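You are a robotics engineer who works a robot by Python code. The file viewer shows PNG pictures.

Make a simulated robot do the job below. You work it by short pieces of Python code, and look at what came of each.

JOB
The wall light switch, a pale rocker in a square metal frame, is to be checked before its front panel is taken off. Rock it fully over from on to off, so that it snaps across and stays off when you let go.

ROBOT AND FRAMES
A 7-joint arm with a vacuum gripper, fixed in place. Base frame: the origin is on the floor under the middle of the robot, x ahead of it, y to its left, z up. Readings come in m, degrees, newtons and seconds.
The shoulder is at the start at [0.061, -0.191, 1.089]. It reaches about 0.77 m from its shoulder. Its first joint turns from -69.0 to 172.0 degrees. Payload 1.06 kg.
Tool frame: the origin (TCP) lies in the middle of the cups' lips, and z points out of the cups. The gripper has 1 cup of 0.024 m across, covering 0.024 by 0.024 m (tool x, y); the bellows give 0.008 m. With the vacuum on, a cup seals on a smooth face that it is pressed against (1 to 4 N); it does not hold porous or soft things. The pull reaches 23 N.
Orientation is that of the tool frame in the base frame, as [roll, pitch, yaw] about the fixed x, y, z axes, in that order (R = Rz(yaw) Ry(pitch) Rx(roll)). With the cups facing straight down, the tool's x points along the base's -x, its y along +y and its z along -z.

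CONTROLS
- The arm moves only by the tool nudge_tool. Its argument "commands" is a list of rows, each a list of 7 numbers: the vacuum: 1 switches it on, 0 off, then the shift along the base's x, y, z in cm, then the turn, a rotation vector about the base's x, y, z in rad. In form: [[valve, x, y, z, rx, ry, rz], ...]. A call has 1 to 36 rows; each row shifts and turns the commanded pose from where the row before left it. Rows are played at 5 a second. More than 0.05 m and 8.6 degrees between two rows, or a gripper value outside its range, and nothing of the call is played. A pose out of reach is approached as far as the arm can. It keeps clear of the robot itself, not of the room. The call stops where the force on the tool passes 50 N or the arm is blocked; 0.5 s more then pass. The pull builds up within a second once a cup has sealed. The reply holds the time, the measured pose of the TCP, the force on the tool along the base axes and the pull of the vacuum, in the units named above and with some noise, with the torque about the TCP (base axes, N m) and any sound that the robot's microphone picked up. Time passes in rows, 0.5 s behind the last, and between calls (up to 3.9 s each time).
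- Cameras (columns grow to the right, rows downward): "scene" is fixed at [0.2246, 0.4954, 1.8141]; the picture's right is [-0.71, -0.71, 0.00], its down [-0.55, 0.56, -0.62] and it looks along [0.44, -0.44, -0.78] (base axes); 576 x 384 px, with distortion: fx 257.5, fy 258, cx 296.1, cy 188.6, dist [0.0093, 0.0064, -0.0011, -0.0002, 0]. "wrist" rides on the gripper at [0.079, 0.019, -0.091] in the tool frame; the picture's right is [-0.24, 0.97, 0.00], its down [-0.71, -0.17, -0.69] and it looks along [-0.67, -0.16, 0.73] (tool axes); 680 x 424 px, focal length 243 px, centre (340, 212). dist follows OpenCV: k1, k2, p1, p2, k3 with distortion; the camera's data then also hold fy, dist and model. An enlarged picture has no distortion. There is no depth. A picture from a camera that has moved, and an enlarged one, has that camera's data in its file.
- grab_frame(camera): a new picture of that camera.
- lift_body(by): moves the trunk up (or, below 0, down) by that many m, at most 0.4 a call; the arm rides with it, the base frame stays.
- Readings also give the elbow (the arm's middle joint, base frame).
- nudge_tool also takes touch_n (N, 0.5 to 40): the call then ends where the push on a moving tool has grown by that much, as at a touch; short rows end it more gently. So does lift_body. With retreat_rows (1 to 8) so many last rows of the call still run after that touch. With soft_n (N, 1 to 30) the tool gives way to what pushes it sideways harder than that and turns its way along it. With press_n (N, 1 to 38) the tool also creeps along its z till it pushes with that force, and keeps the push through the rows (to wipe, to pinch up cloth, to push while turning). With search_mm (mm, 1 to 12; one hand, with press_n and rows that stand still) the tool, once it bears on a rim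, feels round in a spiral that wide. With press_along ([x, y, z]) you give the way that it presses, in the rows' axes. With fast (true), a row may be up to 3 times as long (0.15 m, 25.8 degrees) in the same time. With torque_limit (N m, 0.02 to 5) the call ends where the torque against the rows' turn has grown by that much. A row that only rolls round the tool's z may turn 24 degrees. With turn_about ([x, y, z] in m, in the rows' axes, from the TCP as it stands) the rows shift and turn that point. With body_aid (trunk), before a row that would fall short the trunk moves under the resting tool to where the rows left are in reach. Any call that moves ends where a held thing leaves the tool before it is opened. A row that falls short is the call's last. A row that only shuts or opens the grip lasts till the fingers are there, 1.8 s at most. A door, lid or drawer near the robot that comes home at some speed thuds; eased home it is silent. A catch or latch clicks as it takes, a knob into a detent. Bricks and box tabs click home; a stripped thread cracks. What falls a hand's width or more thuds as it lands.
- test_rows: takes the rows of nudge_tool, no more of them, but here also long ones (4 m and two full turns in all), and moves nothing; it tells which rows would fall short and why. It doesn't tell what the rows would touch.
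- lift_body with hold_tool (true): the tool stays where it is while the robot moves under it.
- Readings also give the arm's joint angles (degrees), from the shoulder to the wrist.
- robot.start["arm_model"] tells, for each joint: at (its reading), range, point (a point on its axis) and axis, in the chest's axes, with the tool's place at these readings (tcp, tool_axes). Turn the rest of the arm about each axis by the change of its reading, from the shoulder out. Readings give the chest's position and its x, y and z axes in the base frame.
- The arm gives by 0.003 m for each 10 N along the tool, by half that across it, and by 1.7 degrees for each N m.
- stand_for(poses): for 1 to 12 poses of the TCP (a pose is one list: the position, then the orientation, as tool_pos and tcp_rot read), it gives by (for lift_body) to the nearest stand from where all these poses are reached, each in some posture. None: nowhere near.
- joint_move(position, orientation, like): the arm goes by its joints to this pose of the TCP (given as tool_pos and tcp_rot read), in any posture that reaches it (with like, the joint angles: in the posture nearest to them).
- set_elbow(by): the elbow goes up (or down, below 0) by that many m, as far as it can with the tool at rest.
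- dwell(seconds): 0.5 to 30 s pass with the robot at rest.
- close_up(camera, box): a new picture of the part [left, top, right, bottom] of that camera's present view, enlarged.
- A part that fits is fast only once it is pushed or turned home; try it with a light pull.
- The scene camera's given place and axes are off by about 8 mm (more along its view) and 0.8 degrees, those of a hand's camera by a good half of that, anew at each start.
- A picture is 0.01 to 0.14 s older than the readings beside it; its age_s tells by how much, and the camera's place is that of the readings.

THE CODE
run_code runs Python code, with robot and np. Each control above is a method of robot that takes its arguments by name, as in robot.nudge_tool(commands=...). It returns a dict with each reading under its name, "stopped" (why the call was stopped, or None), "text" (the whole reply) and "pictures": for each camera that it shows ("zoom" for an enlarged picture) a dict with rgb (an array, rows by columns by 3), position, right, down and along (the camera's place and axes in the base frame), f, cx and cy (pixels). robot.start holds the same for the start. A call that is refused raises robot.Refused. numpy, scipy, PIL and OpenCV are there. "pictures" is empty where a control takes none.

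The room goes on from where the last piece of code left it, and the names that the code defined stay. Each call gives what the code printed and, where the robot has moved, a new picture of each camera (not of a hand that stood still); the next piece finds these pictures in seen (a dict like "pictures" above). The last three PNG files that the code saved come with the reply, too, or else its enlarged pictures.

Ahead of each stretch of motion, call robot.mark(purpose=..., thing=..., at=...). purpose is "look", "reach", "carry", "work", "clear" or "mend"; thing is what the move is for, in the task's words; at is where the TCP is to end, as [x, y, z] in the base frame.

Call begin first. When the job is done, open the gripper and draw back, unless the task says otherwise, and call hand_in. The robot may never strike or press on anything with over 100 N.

Request:
begin()

```text
The code runs in /workdir/runs/start0.
clock: 0.0
tool_pos: [0.1842, -0.2569, 1.277]
tcp_rot: [180.0, -0.1, -179.9]
wrist_force: [-0.7, -0.3, -0.7]
wrist_torque: [0.01, -0.04, 0.01]
pull: 0.1
joint angles: [56.5, 144.4, 8.8, 100.7, -28.0, 115.2, -165.2]
elbow: [-0.0381, -0.3637, 1.3183]
trunk travel left (down, up): [-0.383, 0.109]
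chest position: [0.0426, 0.0016, 1.0979]
chest axes: [[0.8926, 0.0004, -0.4509], [-0.0004, 1.0, 0.0], [0.4509, 0.0002, 0.8926]]
at 0 s; pictures: scene, wrist
```

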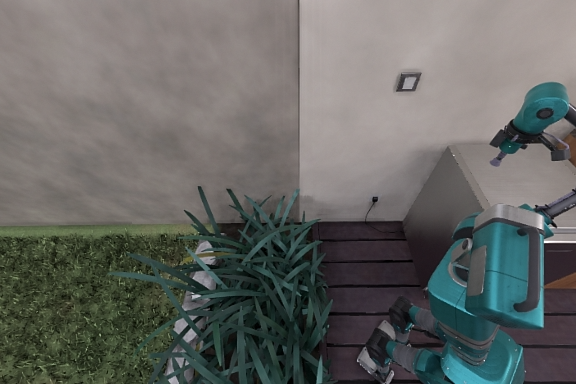

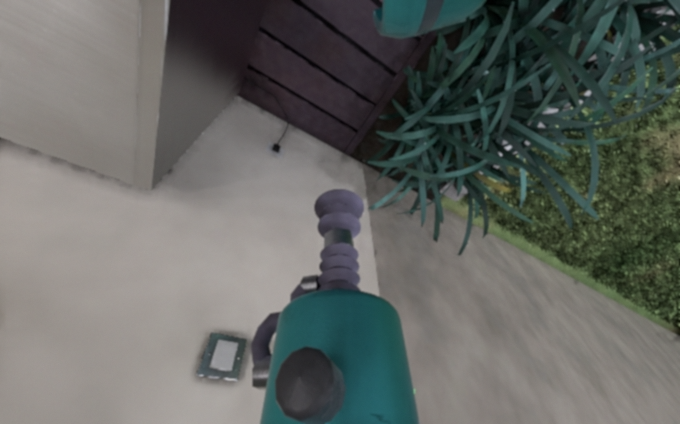

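```python
from PIL import Image
print(robot.start.keys())
print(robot.start['arm_model'])
for k,p in robot.start['pictures'].items():
    print(k,{a:b for a,b in p.items() if a!='rgb'})
z1=robot.close_up(camera='scene',box=[378,62,438,102])
z2=robot.close_up(camera='wrist',box=[172,325,272,388])
for n,z in (('a',z1),('b',z2)):
    p=z['pictures']['zoom'];print({a:b for a,b in p.items() if a!='rgb'},p['rgb'].shape)
    Image.fromarray(p['rgb']).save(n+'.png')
```

```text
dict_keys(['stopped', 'text', 'clock', 'tool_pos', 'tcp_rot', 'wrist_force', 'wrist_torque', 'pull', 'joint angles', 'elbow', 'trunk travel left (down, up)', 'chest position', 'chest axes', 'pictures', 'arm_model'])
{'at': [56.49, 144.35, 8.84, 100.73, -27.97, 115.16, -165.23], 'range': [[-66.0, 170.0], [-23.0, 147.0], [-147.0, 147.0], [2.0, 144.0], [-164.0, 164.0], [-115.0, 115.0], [-172.0, 172.0]], 'point': [[0.02, -0.1244, 0.0], [0.02, -0.1914, 0.0], [-0.0413, -0.2442, 0.0406], [-0.1708, -0.3636, 0.1604], [-0.135, -0.3588, 0.2467], [-0.037, -0.2576, 0.3865], [-0.0122, -0.2576, 0.3375]], 'axis': [[0.0, -1.0, 0.0], [-0.5521, 0.0, -0.8337], [-0.6775, -0.5828, 0.4487], [-0.565, 0.803, 0.1898], [0.5888, 0.2312, 0.7745], [-0.228, 0.9668, -0.1153], [0.4515, 0.0001, -0.8922]], 'slides': [False, False, False, False, False, False, False], 'tcp': [0.0456, -0.2576, 0.2232], 'tool_axes': [[-0.8922, -0.0005, -0.4515], [-0.0005, 1.0, -0.0002], [0.4515, 0.0001, -0.8922]]}
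scene {'position': array([0.2246, 0.4954, 1.8141]), 'right': array([-0.7078, -0.7064,  0.    ]), 'down': array([-0.5541,  0.5552, -0.6202]), 'along': array([ 0.4382, -0.439 , -0.7844]), 'f': 257.5, 'cx': 296.1, 'cy': 188.6, 'fy': 258.0, 'dist': array([ 0.0093,  0.0064, -0.0011, -0.0002,  0.    ]), 'model': 'radial', 'age_s': 0.096}
wrist {'position': array([ 0.1055, -0.2377,  1.3679]), 'right': array([0.2344, 0.9722, 0.0022]), 'down': array([ 0.7066, -0.1719,  0.6864]), 'along': array([ 0.6677, -0.1592, -0.7272]), 'f': 242.8, 'cx': 340.0, 'cy': 212.0, 'age_s': 0.094}
{'position': array([0.2246, 0.4954, 1.8141]), 'right': array([-0.7078, -0.7064,  0.    ]), 'down': array([-0.5541,  0.5552, -0.6202]), 'along': array([ 0.4382, -0.439 , -0.7844]), 'f': 2484.6, 'cx': -786.4, 'cy': 1212.6, 'age_s': 0.096} (384, 576, 3)
{'position': array([ 0.1055, -0.2377,  1.3679]), 'right': array([0.2344, 0.9722, 0.0022]), 'down': array([ 0.7066, -0.1719,  0.6864]), 'along': array([ 0.6677, -0.1592, -0.7272]), 'f': 1634.0, 'cx': 1134.2, 'cy': -760.5, 'age_s': 0.094} (424, 680, 3)
at 0 s; pictures: a.png, b.png
```

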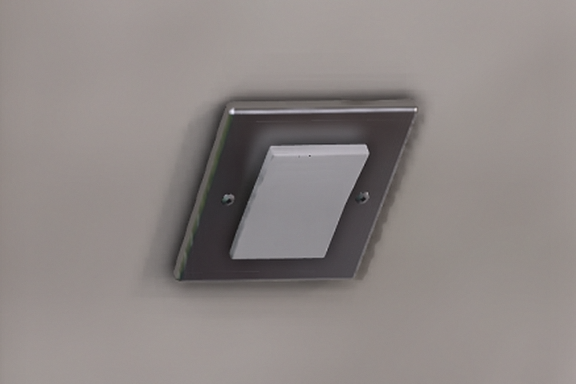

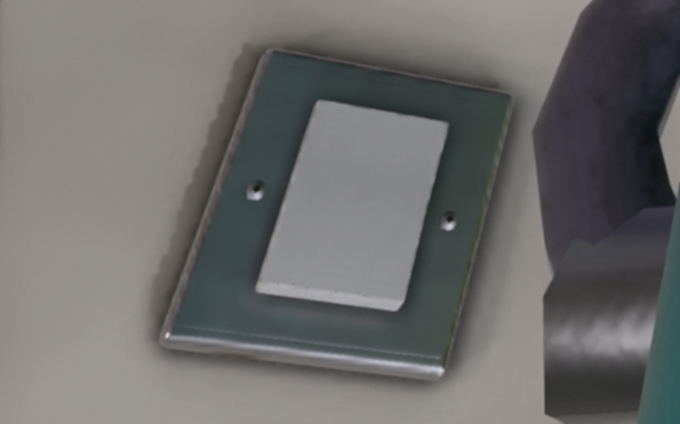

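```python
pa=z1['pictures']['zoom'];pb=z2['pictures']['zoom']
def ray(p,u,v):
    d=p['along']+p['right']*(u-p['cx'])/p['f']+p['down']*(v-p['cy'])/p.get('fy',p['f'])
    return np.array(p['position']),d/np.linalg.norm(d)
def tri(rs):
    A=np.zeros((3,3));b=np.zeros(3)
    for o,d in rs:
        M=np.eye(3)-np.outer(d,d);A+=M;b+=M@o
    x=np.linalg.solve(A,b)
    return x,[float(np.linalg.norm(np.cross(x-o,d))) for o,d in rs]
def proj(p,x):
    d=np.array(x)-p['position'];z=d@p['along']
    return np.array([p['cx']+p['f']*(d@p['right'])/z,p['cy']+p.get('fy',p['f'])*(d@p['down'])/z])
pts={'fTL':((231,110),(443,372)),'fTR':((417,109),(166,338)),'fBR':((354,279),(270,50)),'fBL':((177,280),(513,95)),
'rTL':((274,156),(404,300)),'rTR':((368,154),(258,282)),'rBR':((324,258),(317,99)),'rBL':((231,259),(449,122)),
'sL':((228,199),(449,221)),'sR':((363,198),(256,190))}
P={}
np.set_printoptions(precision=4,suppress=True)
for k,(a,b) in pts.items():
    P[k],e=tri([ray(pa,*a),ray(pb,*b)]);print(k,P[k],np.round(e,4))
S=robot.start['pictures']['scene'];W=robot.start['pictures']['wrist']
def onz(p,u,v,z=0):
    o,d=ray(p,u,v);return o+d*(z-o[2])/d[2]
print([onz(S,*q) for q in [(320,222),(402,221),(100,225),(0,227)]])
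print([onz(W,*q) for q in [(238,96),(360,160),(679,322)]])
Image.fromarray(S['rgb']).resize((1440,960),Image.LANCZOS).save('s.png')
```

```text
fTL [ 0.6718 -0.6081  1.2349] [0.0024 0.0024]
fTR [ 0.6122 -0.6687  1.235 ] [0.0024 0.0024]
fBR [ 0.6098 -0.6671  1.1514] [0.0027 0.0027]
fBL [ 0.6701 -0.6074  1.1507] [0.0027 0.0027]
rTL [ 0.6474 -0.6133  1.2201] [0.0026 0.0026]
rTR [ 0.6185 -0.6473  1.2196] [0.0021 0.0021]
rBR [ 0.6216 -0.651   1.1645] [0.0025 0.0025]
rBL [ 0.6524 -0.6185  1.1646] [0.0026 0.0026]
sL [ 0.6618 -0.6141  1.1932] [0.0025 0.0025]
sR [ 0.6174 -0.6593  1.1932] [0.0026 0.0026]
[array([ 0.8556, -0.4124,  0.    ]), array([ 0.3877, -0.8927,  0.    ]), array([2.0952, 0.8643, 0.    ]), array([ 2.6448,  1.4388, -0.    ])]
[array([ 0.4055, -0.8666,  0.    ]), array([ 0.9439, -0.3039,  0.    ]), array([4.4596, 3.4715, 0.    ])]
at 0 s; pictures: s.png
```

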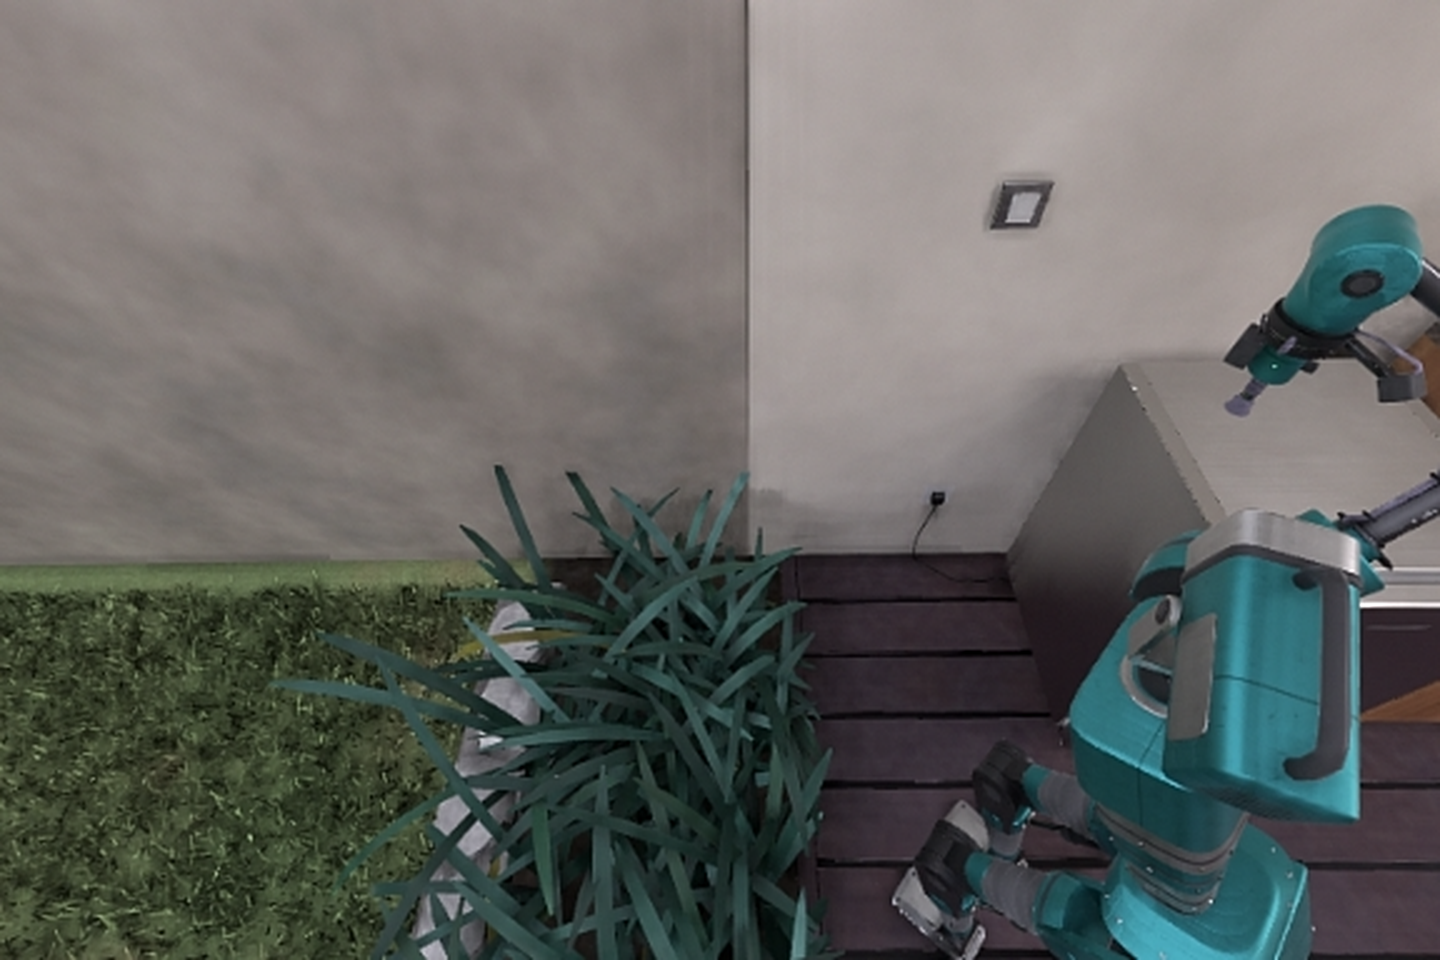

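```python
from scipy.spatial.transform import Rotation as Rot, Slerp
print('cab',tri([ray(S,451,147),ray(W,150,188)]))
ang=np.radians(-44.2);n=np.array([np.cos(ang),np.sin(ang),0]);up=np.array([0,0,1.]);left=np.cross(up,n)
for k in P: print(k,round(P[k]@n,4),round(P[k]@left,4),round(P[k][2],4))
C=np.mean([P[k] for k in ('rTL','rTR','rBR','rBL')],0)
tgt=C+up*0.017
p0=np.array(robot.start['tool_pos']);R0=Rot.from_euler('xyz',robot.start['tcp_rot'],degrees=True)
def toolR(roll):
    x=-up*np.cos(np.radians(roll))+left*np.sin(np.radians(roll))
    return Rot.from_matrix(np.c_[x,np.cross(n,x),n])
for roll in (-90,-60,-45,-20,0,30,60,90):
    R1=toolR(roll);rv=(R1*R0.inv()).as_rotvec()
    pre=tgt-n*0.08
    rows=[[0,*((pre-p0)*100),*rv],[0,*(n*9.5),0,0,0]]
    r=robot.test_rows(commands=rows)
    print(roll,np.degrees(np.linalg.norm(rv)).round(),R1.as_euler('xyz',degrees=True),r['text'])
print(r)
```

```text
cab (array([ 0.3606, -0.7922,  0.8844]), [0.004719440914961552, 0.004719440914961565])
fTL 0.9055 0.0324 1.2349
fTR 0.9051 -0.0526 1.235
fBR 0.9023 -0.0531 1.1514
fBL 0.9039 0.0317 1.1507
rTL 0.8917 0.0117 1.2201
rTR 0.8947 -0.0329 1.2196
rBR 0.8995 -0.0333 1.1645
rBL 0.8989 0.0114 1.1646
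sL 0.9026 0.0211 1.1932
sR 0.9023 -0.0422 1.1932
-90 99.0 [ -90.     0.  -134.2] would fall short: row 1, 2 (row 1: joint 6, 7 at its end (1 is at the shoulder); short by 0.414 m and 80.0 degrees; another posture of the arm reaches the last pose; with body_aid the robot looks for a place from which the rows are in reach)
-60 91.0 [ -90.    30.  -134.2] would fall short: row 1, 2 (row 1: joint 6, 7 at its end (1 is at the shoulder); short by 0.314 m and 56.0 degrees; another posture of the arm reaches the last pose; with body_aid the robot looks for a place from which the rows are in reach)
-45 90.0 [ -90.    45.  -134.2] every row is in reach
-20 93.0 [ -90.    70.  -134.2] every row is in reach
0 98.0 [44.2 90.   0. ] every row is in reach
30 111.0 [90.  60.  45.8] every row is in reach
60 129.0 [90.  30.  45.8] every row is in reach
90 148.0 [90.   0.  45.8] every row is in reach
{'stopped': None, 'text': 'every row is in reach', 'every row is in reach': '', 'pictures': {}}
at 0 s; pictures: scene, wrist
```

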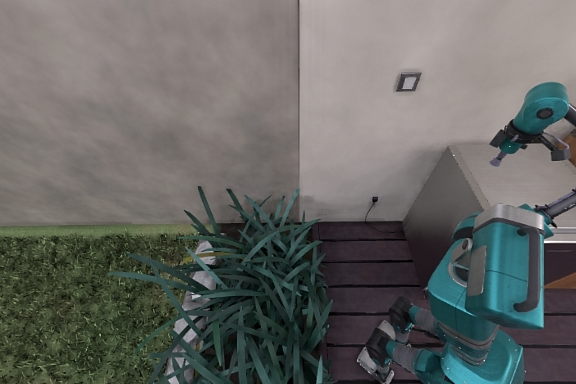

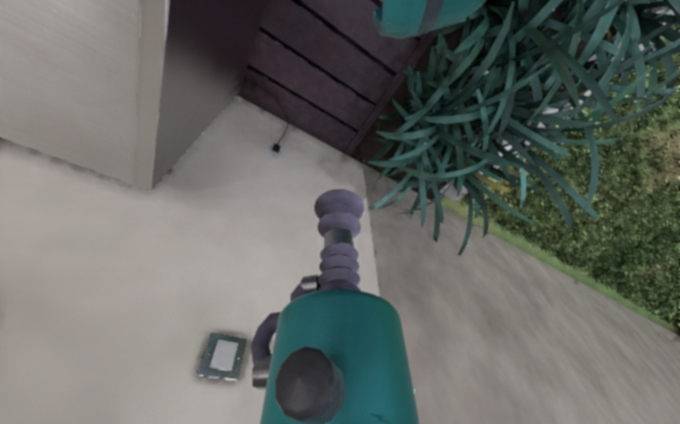

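```python
import warnings;warnings.filterwarnings('ignore')
R1=toolR(-10);rv=(R1*R0.inv()).as_rotvec()
pre=tgt-n*0.065
N=18
s=np.linspace(0,1,N+1);s=3*s**2-2*s**3;ds=np.diff(s)
rows=[[0,*((pre-p0)*100*d),*(rv*d)] for d in ds]
rows=[[float(x) for x in r] for r in rows]
print(np.linalg.norm(pre-p0)*ds.max(),np.degrees(np.linalg.norm(rv))*ds.max())
t=robot.test_rows(commands=rows+[[0,*(n*8),0,0,0]]);print(t['text'])
if t['text'].startswith('every row'):
    robot.mark(purpose='reach',thing='wall light switch rocker',at=pre.tolist())
    r=robot.nudge_tool(commands=rows);print(r['text'])
    z3=robot.close_up(camera='scene',box=[378,62,438,102])
    w=robot.grab_frame(camera='wrist')['pictures']['wrist']
    u,v=proj(w,C);print(u,v)
    z4=robot.close_up(camera='wrist',box=[int(u-150),max(0,int(v-90)),int(u+150),max(0,int(v-90))+187])
    Image.fromarray(z3['pictures']['zoom']['rgb']).save('a.png');Image.fromarray(z4['pictures']['zoom']['rgb']).save('b.png')
```

```text
0.04368339672405729 7.890193814461419
every row is in reach
clock: 4.1
tool_pos: [0.588, -0.5876, 1.2084]
tcp_rot: [-88.8, 79.9, -133.0]
wrist_force: [0.3, 0.3, -0.4]
wrist_torque: [-0.04, 0.02, -0.01]
pull: 0.0
joint angles: [-2.4, 129.8, 20.5, 68.7, -143.5, 40.2, -99.7]
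elbow: [0.1837, -0.4165, 1.249]
joints allow a turn about the tool's z of: [310.0, -90.0]
trunk travel left (down, up): [-0.383, 0.109]
chest position: [0.0426, 0.0016, 1.0981]
chest axes: [[0.8928, 0.0, -0.4506], [0.0, 1.0, 0.0], [0.4506, 0.0, 0.8928]]
338.441745612871 116.8799369351611
at 4 s; pictures: scene, wrist, a.png, b.png
```

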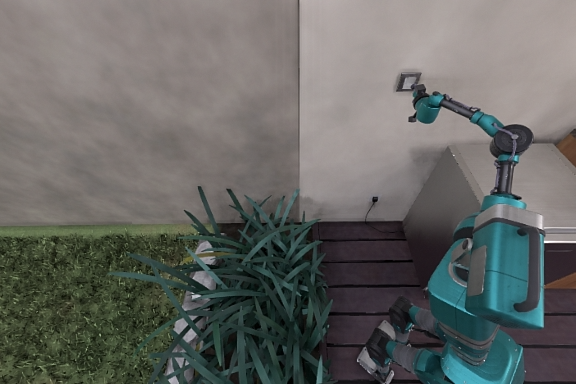

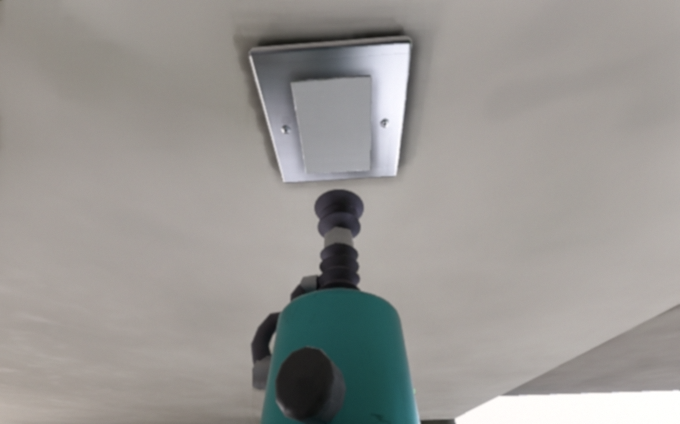

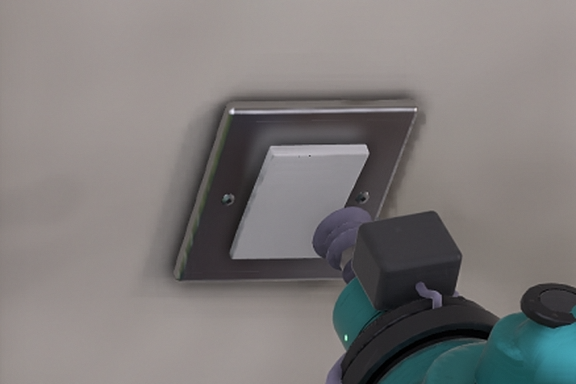

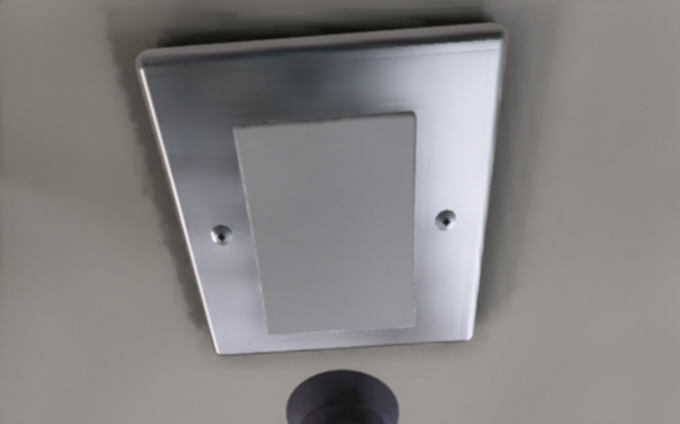

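```python
pc=z4['pictures']['zoom']
q={'rTL':(414,326),'rTR':(268,334),'rBR':(234,128),'rBL':(415,113),'sL':(446,221),'sR':(221,236),'fTL':(472,339),'fTR':(217,353),'fBR':(141,66),'fBL':(503,37)}
P2={}
for k in q:
    x,e=tri([ray(pa,*pts[k][0]),ray(pb,*pts[k][1])]+[ray(pc,*q[k])]*9)
    x2,e2=tri([ray(pb,*pts[k][1])]+[ray(pc,*q[k])]*9)
    P2[k]=x
    print(k,np.array([x@n,x@left,x[2]]),np.round(e[:3],4),np.array([x2@n,x2@left,x2[2]]))
tp=np.array(r['tool_pos']);print('tcp',tp@n,tp@left,tp[2])
print('tcp in wrist zoom',proj(pc,tp),'in scene zoom',proj(z3['pictures']['zoom'],tp))
for a in (0,90,180,270):
    x=tp+0.012*(up*np.cos(np.radians(a))+left*np.sin(np.radians(a)));print(a,proj(pc,x),proj(z3['pictures']['zoom'],x))
```

```text
rTL [0.8828 0.0101 1.2245] [0.0048 0.0048 0.0006] [0.877  0.0091 1.2211]
rTR [ 0.8824 -0.0346  1.2245] [0.0068 0.0042 0.0008] [ 0.8772 -0.0343  1.2214]
rBR [ 0.8911 -0.0353  1.1686] [0.0054 0.0044 0.0008] [ 0.8831 -0.0344  1.1668]
rBL [0.8933 0.0098 1.1684] [0.0035 0.0047 0.0006] [0.8843 0.0086 1.1665]
sL [0.8952 0.0197 1.1976] [0.0039 0.0047 0.0006] [0.8881 0.0182 1.1948]
sR [ 0.8926 -0.0449  1.197 ] [0.0066 0.0046 0.0009] [ 0.8859 -0.0439  1.1944]
fTL [0.8958 0.0312 1.2396] [0.0046 0.0049 0.0006] [0.8899 0.0296 1.2359]
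fTR [ 0.8935 -0.0553  1.2387] [0.0075 0.0046 0.001 ] [ 0.8884 -0.0545  1.2354]
fBR [ 0.8941 -0.0553  1.1548] [0.0058 0.0042 0.0008] [ 0.8862 -0.0535  1.1536]
fBL [0.8988 0.0307 1.1547] [0.0027 0.0048 0.0005] [0.8885 0.0282 1.1534]
tcp 0.8311976517358259 -0.011323592576939752 1.2084
tcp in wrist zoom [341.6267 399.5158] in scene zoom [350.501 256.662]
0 [344.9227 438.0869] [360.2262 231.6802]
90 [396.5213 397.0251] [323.7494 256.8818]
180 [337.8471 355.2867] [340.9394 281.2236]
270 [287.1917 401.9857] [377.2473 256.4422]
at 4 s; pictures: none, as the robot has not moved
```

```python
z5=robot.close_up(camera='wrist',box=[283,175,397,246]);pd=z5['pictures']['zoom']
Image.fromarray(pd['rgb']).save('b.png')
from scipy.optimize import least_squares
Rn=Rot.from_euler('xyz',r['tcp_rot'],degrees=True)
def adj(p,e):
    M=np.c_[p['right'],p['down'],p['along']]
    M2=M@Rot.from_rotvec(e[3:]).as_matrix()
    d=dict(p);d['position']=p['position']+M@e[:3];d['right'],d['down'],d['along']=M2.T
    return d
keys=list(q)
def res(x):
    es,ew=x[:6],x[6:12];X=x[12:].reshape(-1,3)
    a,b,c=adj(pa,es),adj(pb,ew),adj(pc,ew)
    o=[es[:3]/0.007,es[3:]/np.radians(0.6),ew[:3]/0.0035,ew[3:]/np.radians(0.35)]
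    for k,xx in zip(keys,X):
        o+=[(proj(a,xx)-pts[k][0])/2,(proj(b,xx)-pts[k][1])/2.5,(proj(c,xx)-q[k])/2]
    o+=[(proj(a,tp)-(342,234))/4,(proj(c,tp)-(342.5,411))/[2,5]]
    return np.concatenate(o)
sol=least_squares(res,np.r_[np.zeros(12),np.concatenate([P2[k] for k in keys])],x_scale=0.01)
print(sol.cost,sol.x[:12])
P3=dict(zip(keys,sol.x[12:].reshape(-1,3)))
for k,x in P3.items():print(k,np.array([x@n,x@left,x[2]]))
print(proj(pd,tp))
```

```text
3.233930254755439 [ 0.0023  0.0021  0.0018 -0.0033  0.0005  0.0058 -0.0002 -0.0023 -0.0018
  0.0009  0.0005  0.0014]
rTL [0.8789 0.0091 1.2191]
rTR [ 0.8795 -0.0347  1.2194]
rBR [ 0.8858 -0.035   1.1643]
rBL [0.8864 0.0088 1.1639]
sL [0.8899 0.0184 1.1924]
sR [ 0.8888 -0.0444  1.1924]
fTL [0.8919 0.0297 1.234 ]
fTR [ 0.8909 -0.0548  1.2339]
fBR [ 0.8893 -0.0545  1.151 ]
fBL [0.8909 0.0288 1.1507]
[332.4384 162.5189]
at 4 s; pictures: b.png
```

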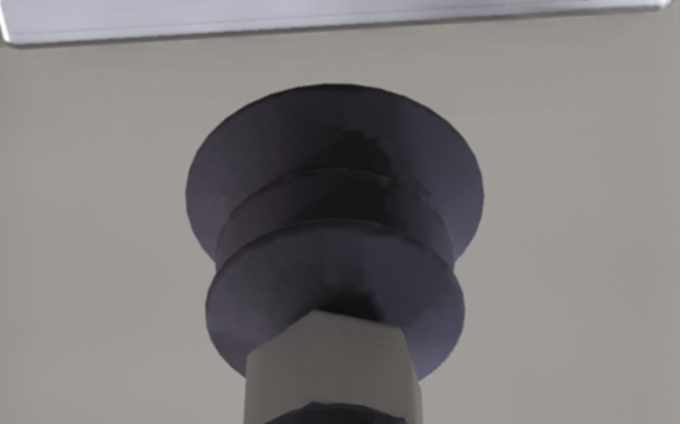

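```python
def at(a,b,z): return n*a+left*b+up*z
p1=at(0.871,-0.013,1.2115)
rows=[[0,*((p1-pre)*100/8),0,0,0] for i in range(8)]
steps=[0.3,0.2,0.2]+[0.15]*8+[0.1]*5
rows+=[[0,*(n*d),0,0,0] for d in steps]
rows=[[float(x) for x in rr] for rr in rows]
end=p1+n*sum(steps)/100
robot.mark(purpose='work',thing='wall light switch rocker',at=end.tolist())
r=robot.nudge_tool(commands=rows,touch_n=7);print(r['text'])
tp=np.array(r['tool_pos']);print('tcp',tp@n,tp@left,tp[2],'F',np.array(r['wrist_force'])@n)
z6=robot.close_up(camera='scene',box=[378,62,438,102])
z7=robot.close_up(camera='wrist',box=[190,70,490,257])
Image.fromarray(z6['pictures']['zoom']['rgb']).save('a.png');Image.fromarray(z7['pictures']['zoom']['rgb']).save('b.png')
```

```text
clock: 9.6
tool_pos: [0.6307, -0.6315, 1.2136]
tcp_rot: [-89.0, 80.0, -133.2]
wrist_force: [-3.8, 3.1, 0.6]
wrist_torque: [0.01, 0.0, 0.02]
pull: 0.1
joint angles: [-19.8, 135.5, 24.6, 38.5, -125.4, 23.4, -113.9]
elbow: [0.2409, -0.3952, 1.2238]
joints allow a turn about the tool's z of: [330.0, -70.0]
trunk travel left (down, up): [-0.383, 0.109]
chest position: [0.0429, -0.0004, 1.0985]
chest axes: [[0.893, -0.0002, -0.4501], [0.0, 1.0, -0.0005], [0.4501, 0.0004, 0.893]]
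heard: click
stopped in row 24: the force on the tool changed by as much as was asked; the commanded pose now lies on the row's line, as far along as the tool got
tcp 0.892415282697817 -0.013027018360905905 1.2136 F -4.885472127920985
at 10 s; pictures: scene, wrist, a.png, b.png
```

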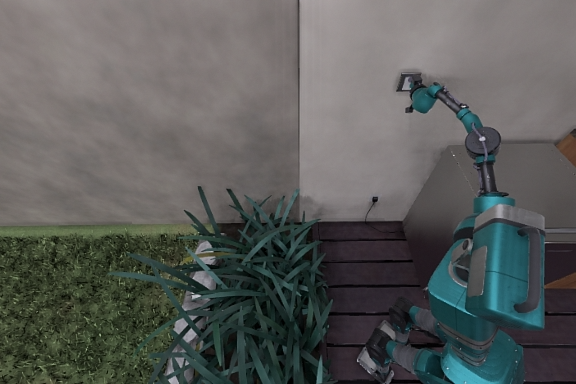

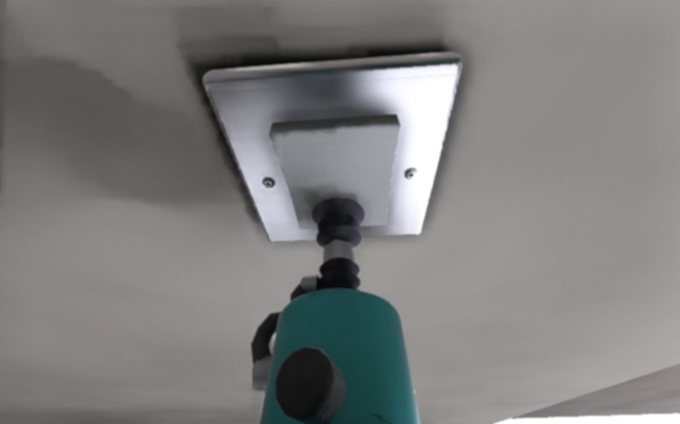

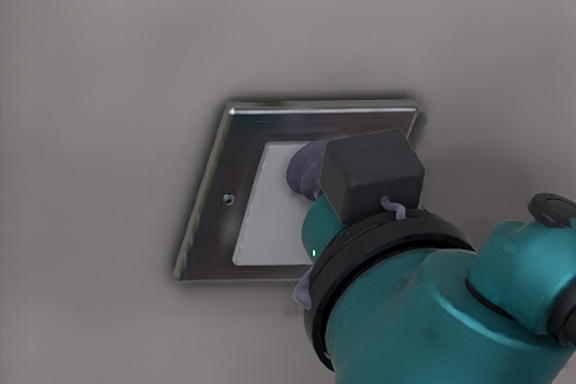

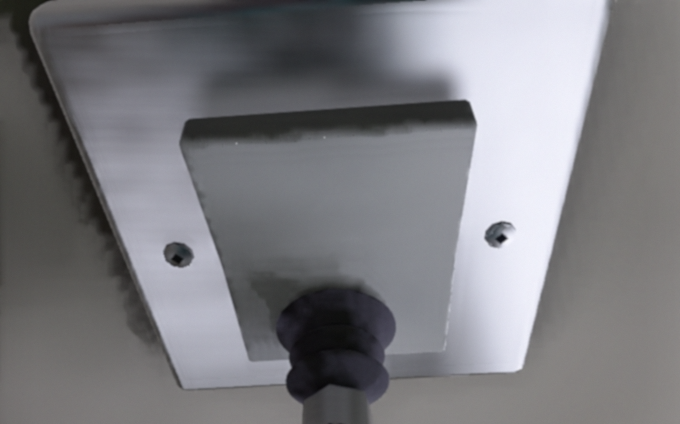

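```python
steps=[0.6,1.5,2.5,3,2.5,1.4,0.5]
robot.mark(purpose='clear',thing='wall light switch rocker',at=(tp-n*sum(steps)/100).tolist())
r=robot.nudge_tool(commands=[[0,*[float(x) for x in -n*d],0,0,0] for d in steps]);print(r['text'])
z8=robot.close_up(camera='scene',box=[378,62,438,102])
w=robot.grab_frame(camera='wrist')['pictures']['wrist']
u,v=proj(w,at(0.883,-0.013,1.192))
z9=robot.close_up(camera='wrist',box=[int(u-110),max(0,int(v-68)),int(u+110),max(0,int(v-68))+137])
Image.fromarray(z8['pictures']['zoom']['rgb']).save('a.png');Image.fromarray(z9['pictures']['zoom']['rgb']).save('b.png')
a=adj(z8['pictures']['zoom'],sol.x[:6]);c=adj(z9['pictures']['zoom'],sol.x[6:12])
for k in ('rTL','rTR','rBR','rBL'):
    x=P3[k].copy();x[2]=2*1.1924-x[2];print('mirror of',k,proj(a,x),proj(c,x))
```

```text
clock: 11.3
tool_pos: [0.5462, -0.5486, 1.2123]
tcp_rot: [-88.7, 79.9, -132.9]
wrist_force: [0.1, 0.2, 0.7]
wrist_torque: [0.02, 0.02, -0.02]
pull: 0.0
joint angles: [11.6, 128.1, 13.5, 87.2, -145.7, 50.3, -96.3]
elbow: [0.138, -0.4237, 1.2665]
joints allow a turn about the tool's z of: [300.0, -90.0]
trunk travel left (down, up): [-0.383, 0.109]
chest position: [0.0413, 0.0003, 1.0973]
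chest axes: [[0.8927, 0.0, -0.4506], [0.0, 1.0, 0.0], [0.4506, 0.0, 0.8927]]
mirror of rTL [235.8339 264.1966] [432.8353 101.0838]
mirror of rTR [327.7604 262.8524] [238.1486 113.0538]
mirror of rBR [366.5968 144.1467] [272.1621 333.6282]
mirror of rBL [270.7997 143.8764] [427.4531 324.4657]
at 11 s; pictures: scene, wrist, a.png, b.png
```

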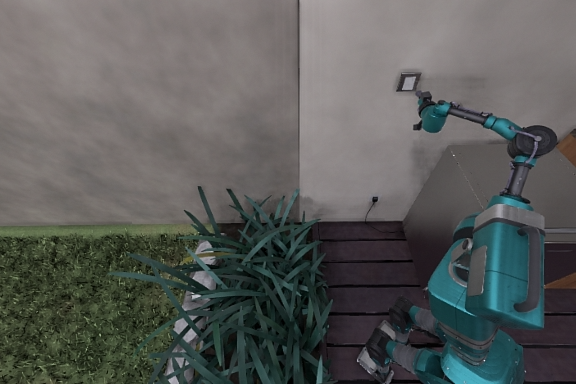

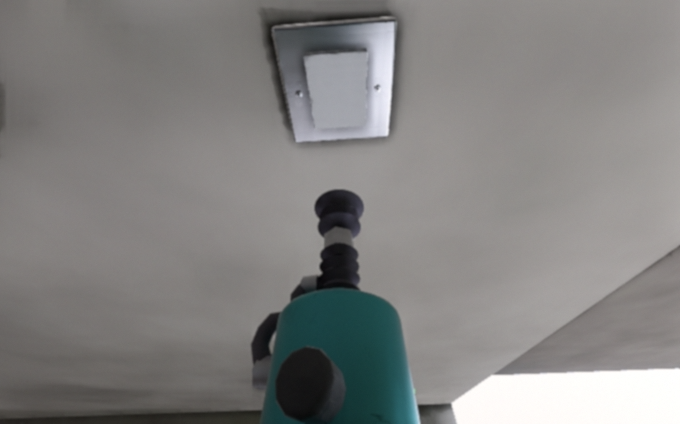

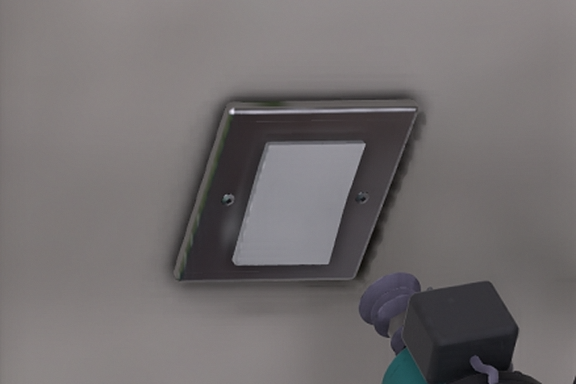

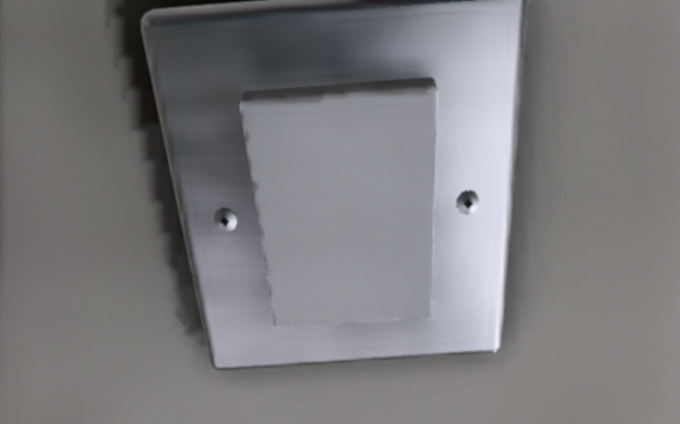

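Request:
hand_in()

```text
Handed in.
```

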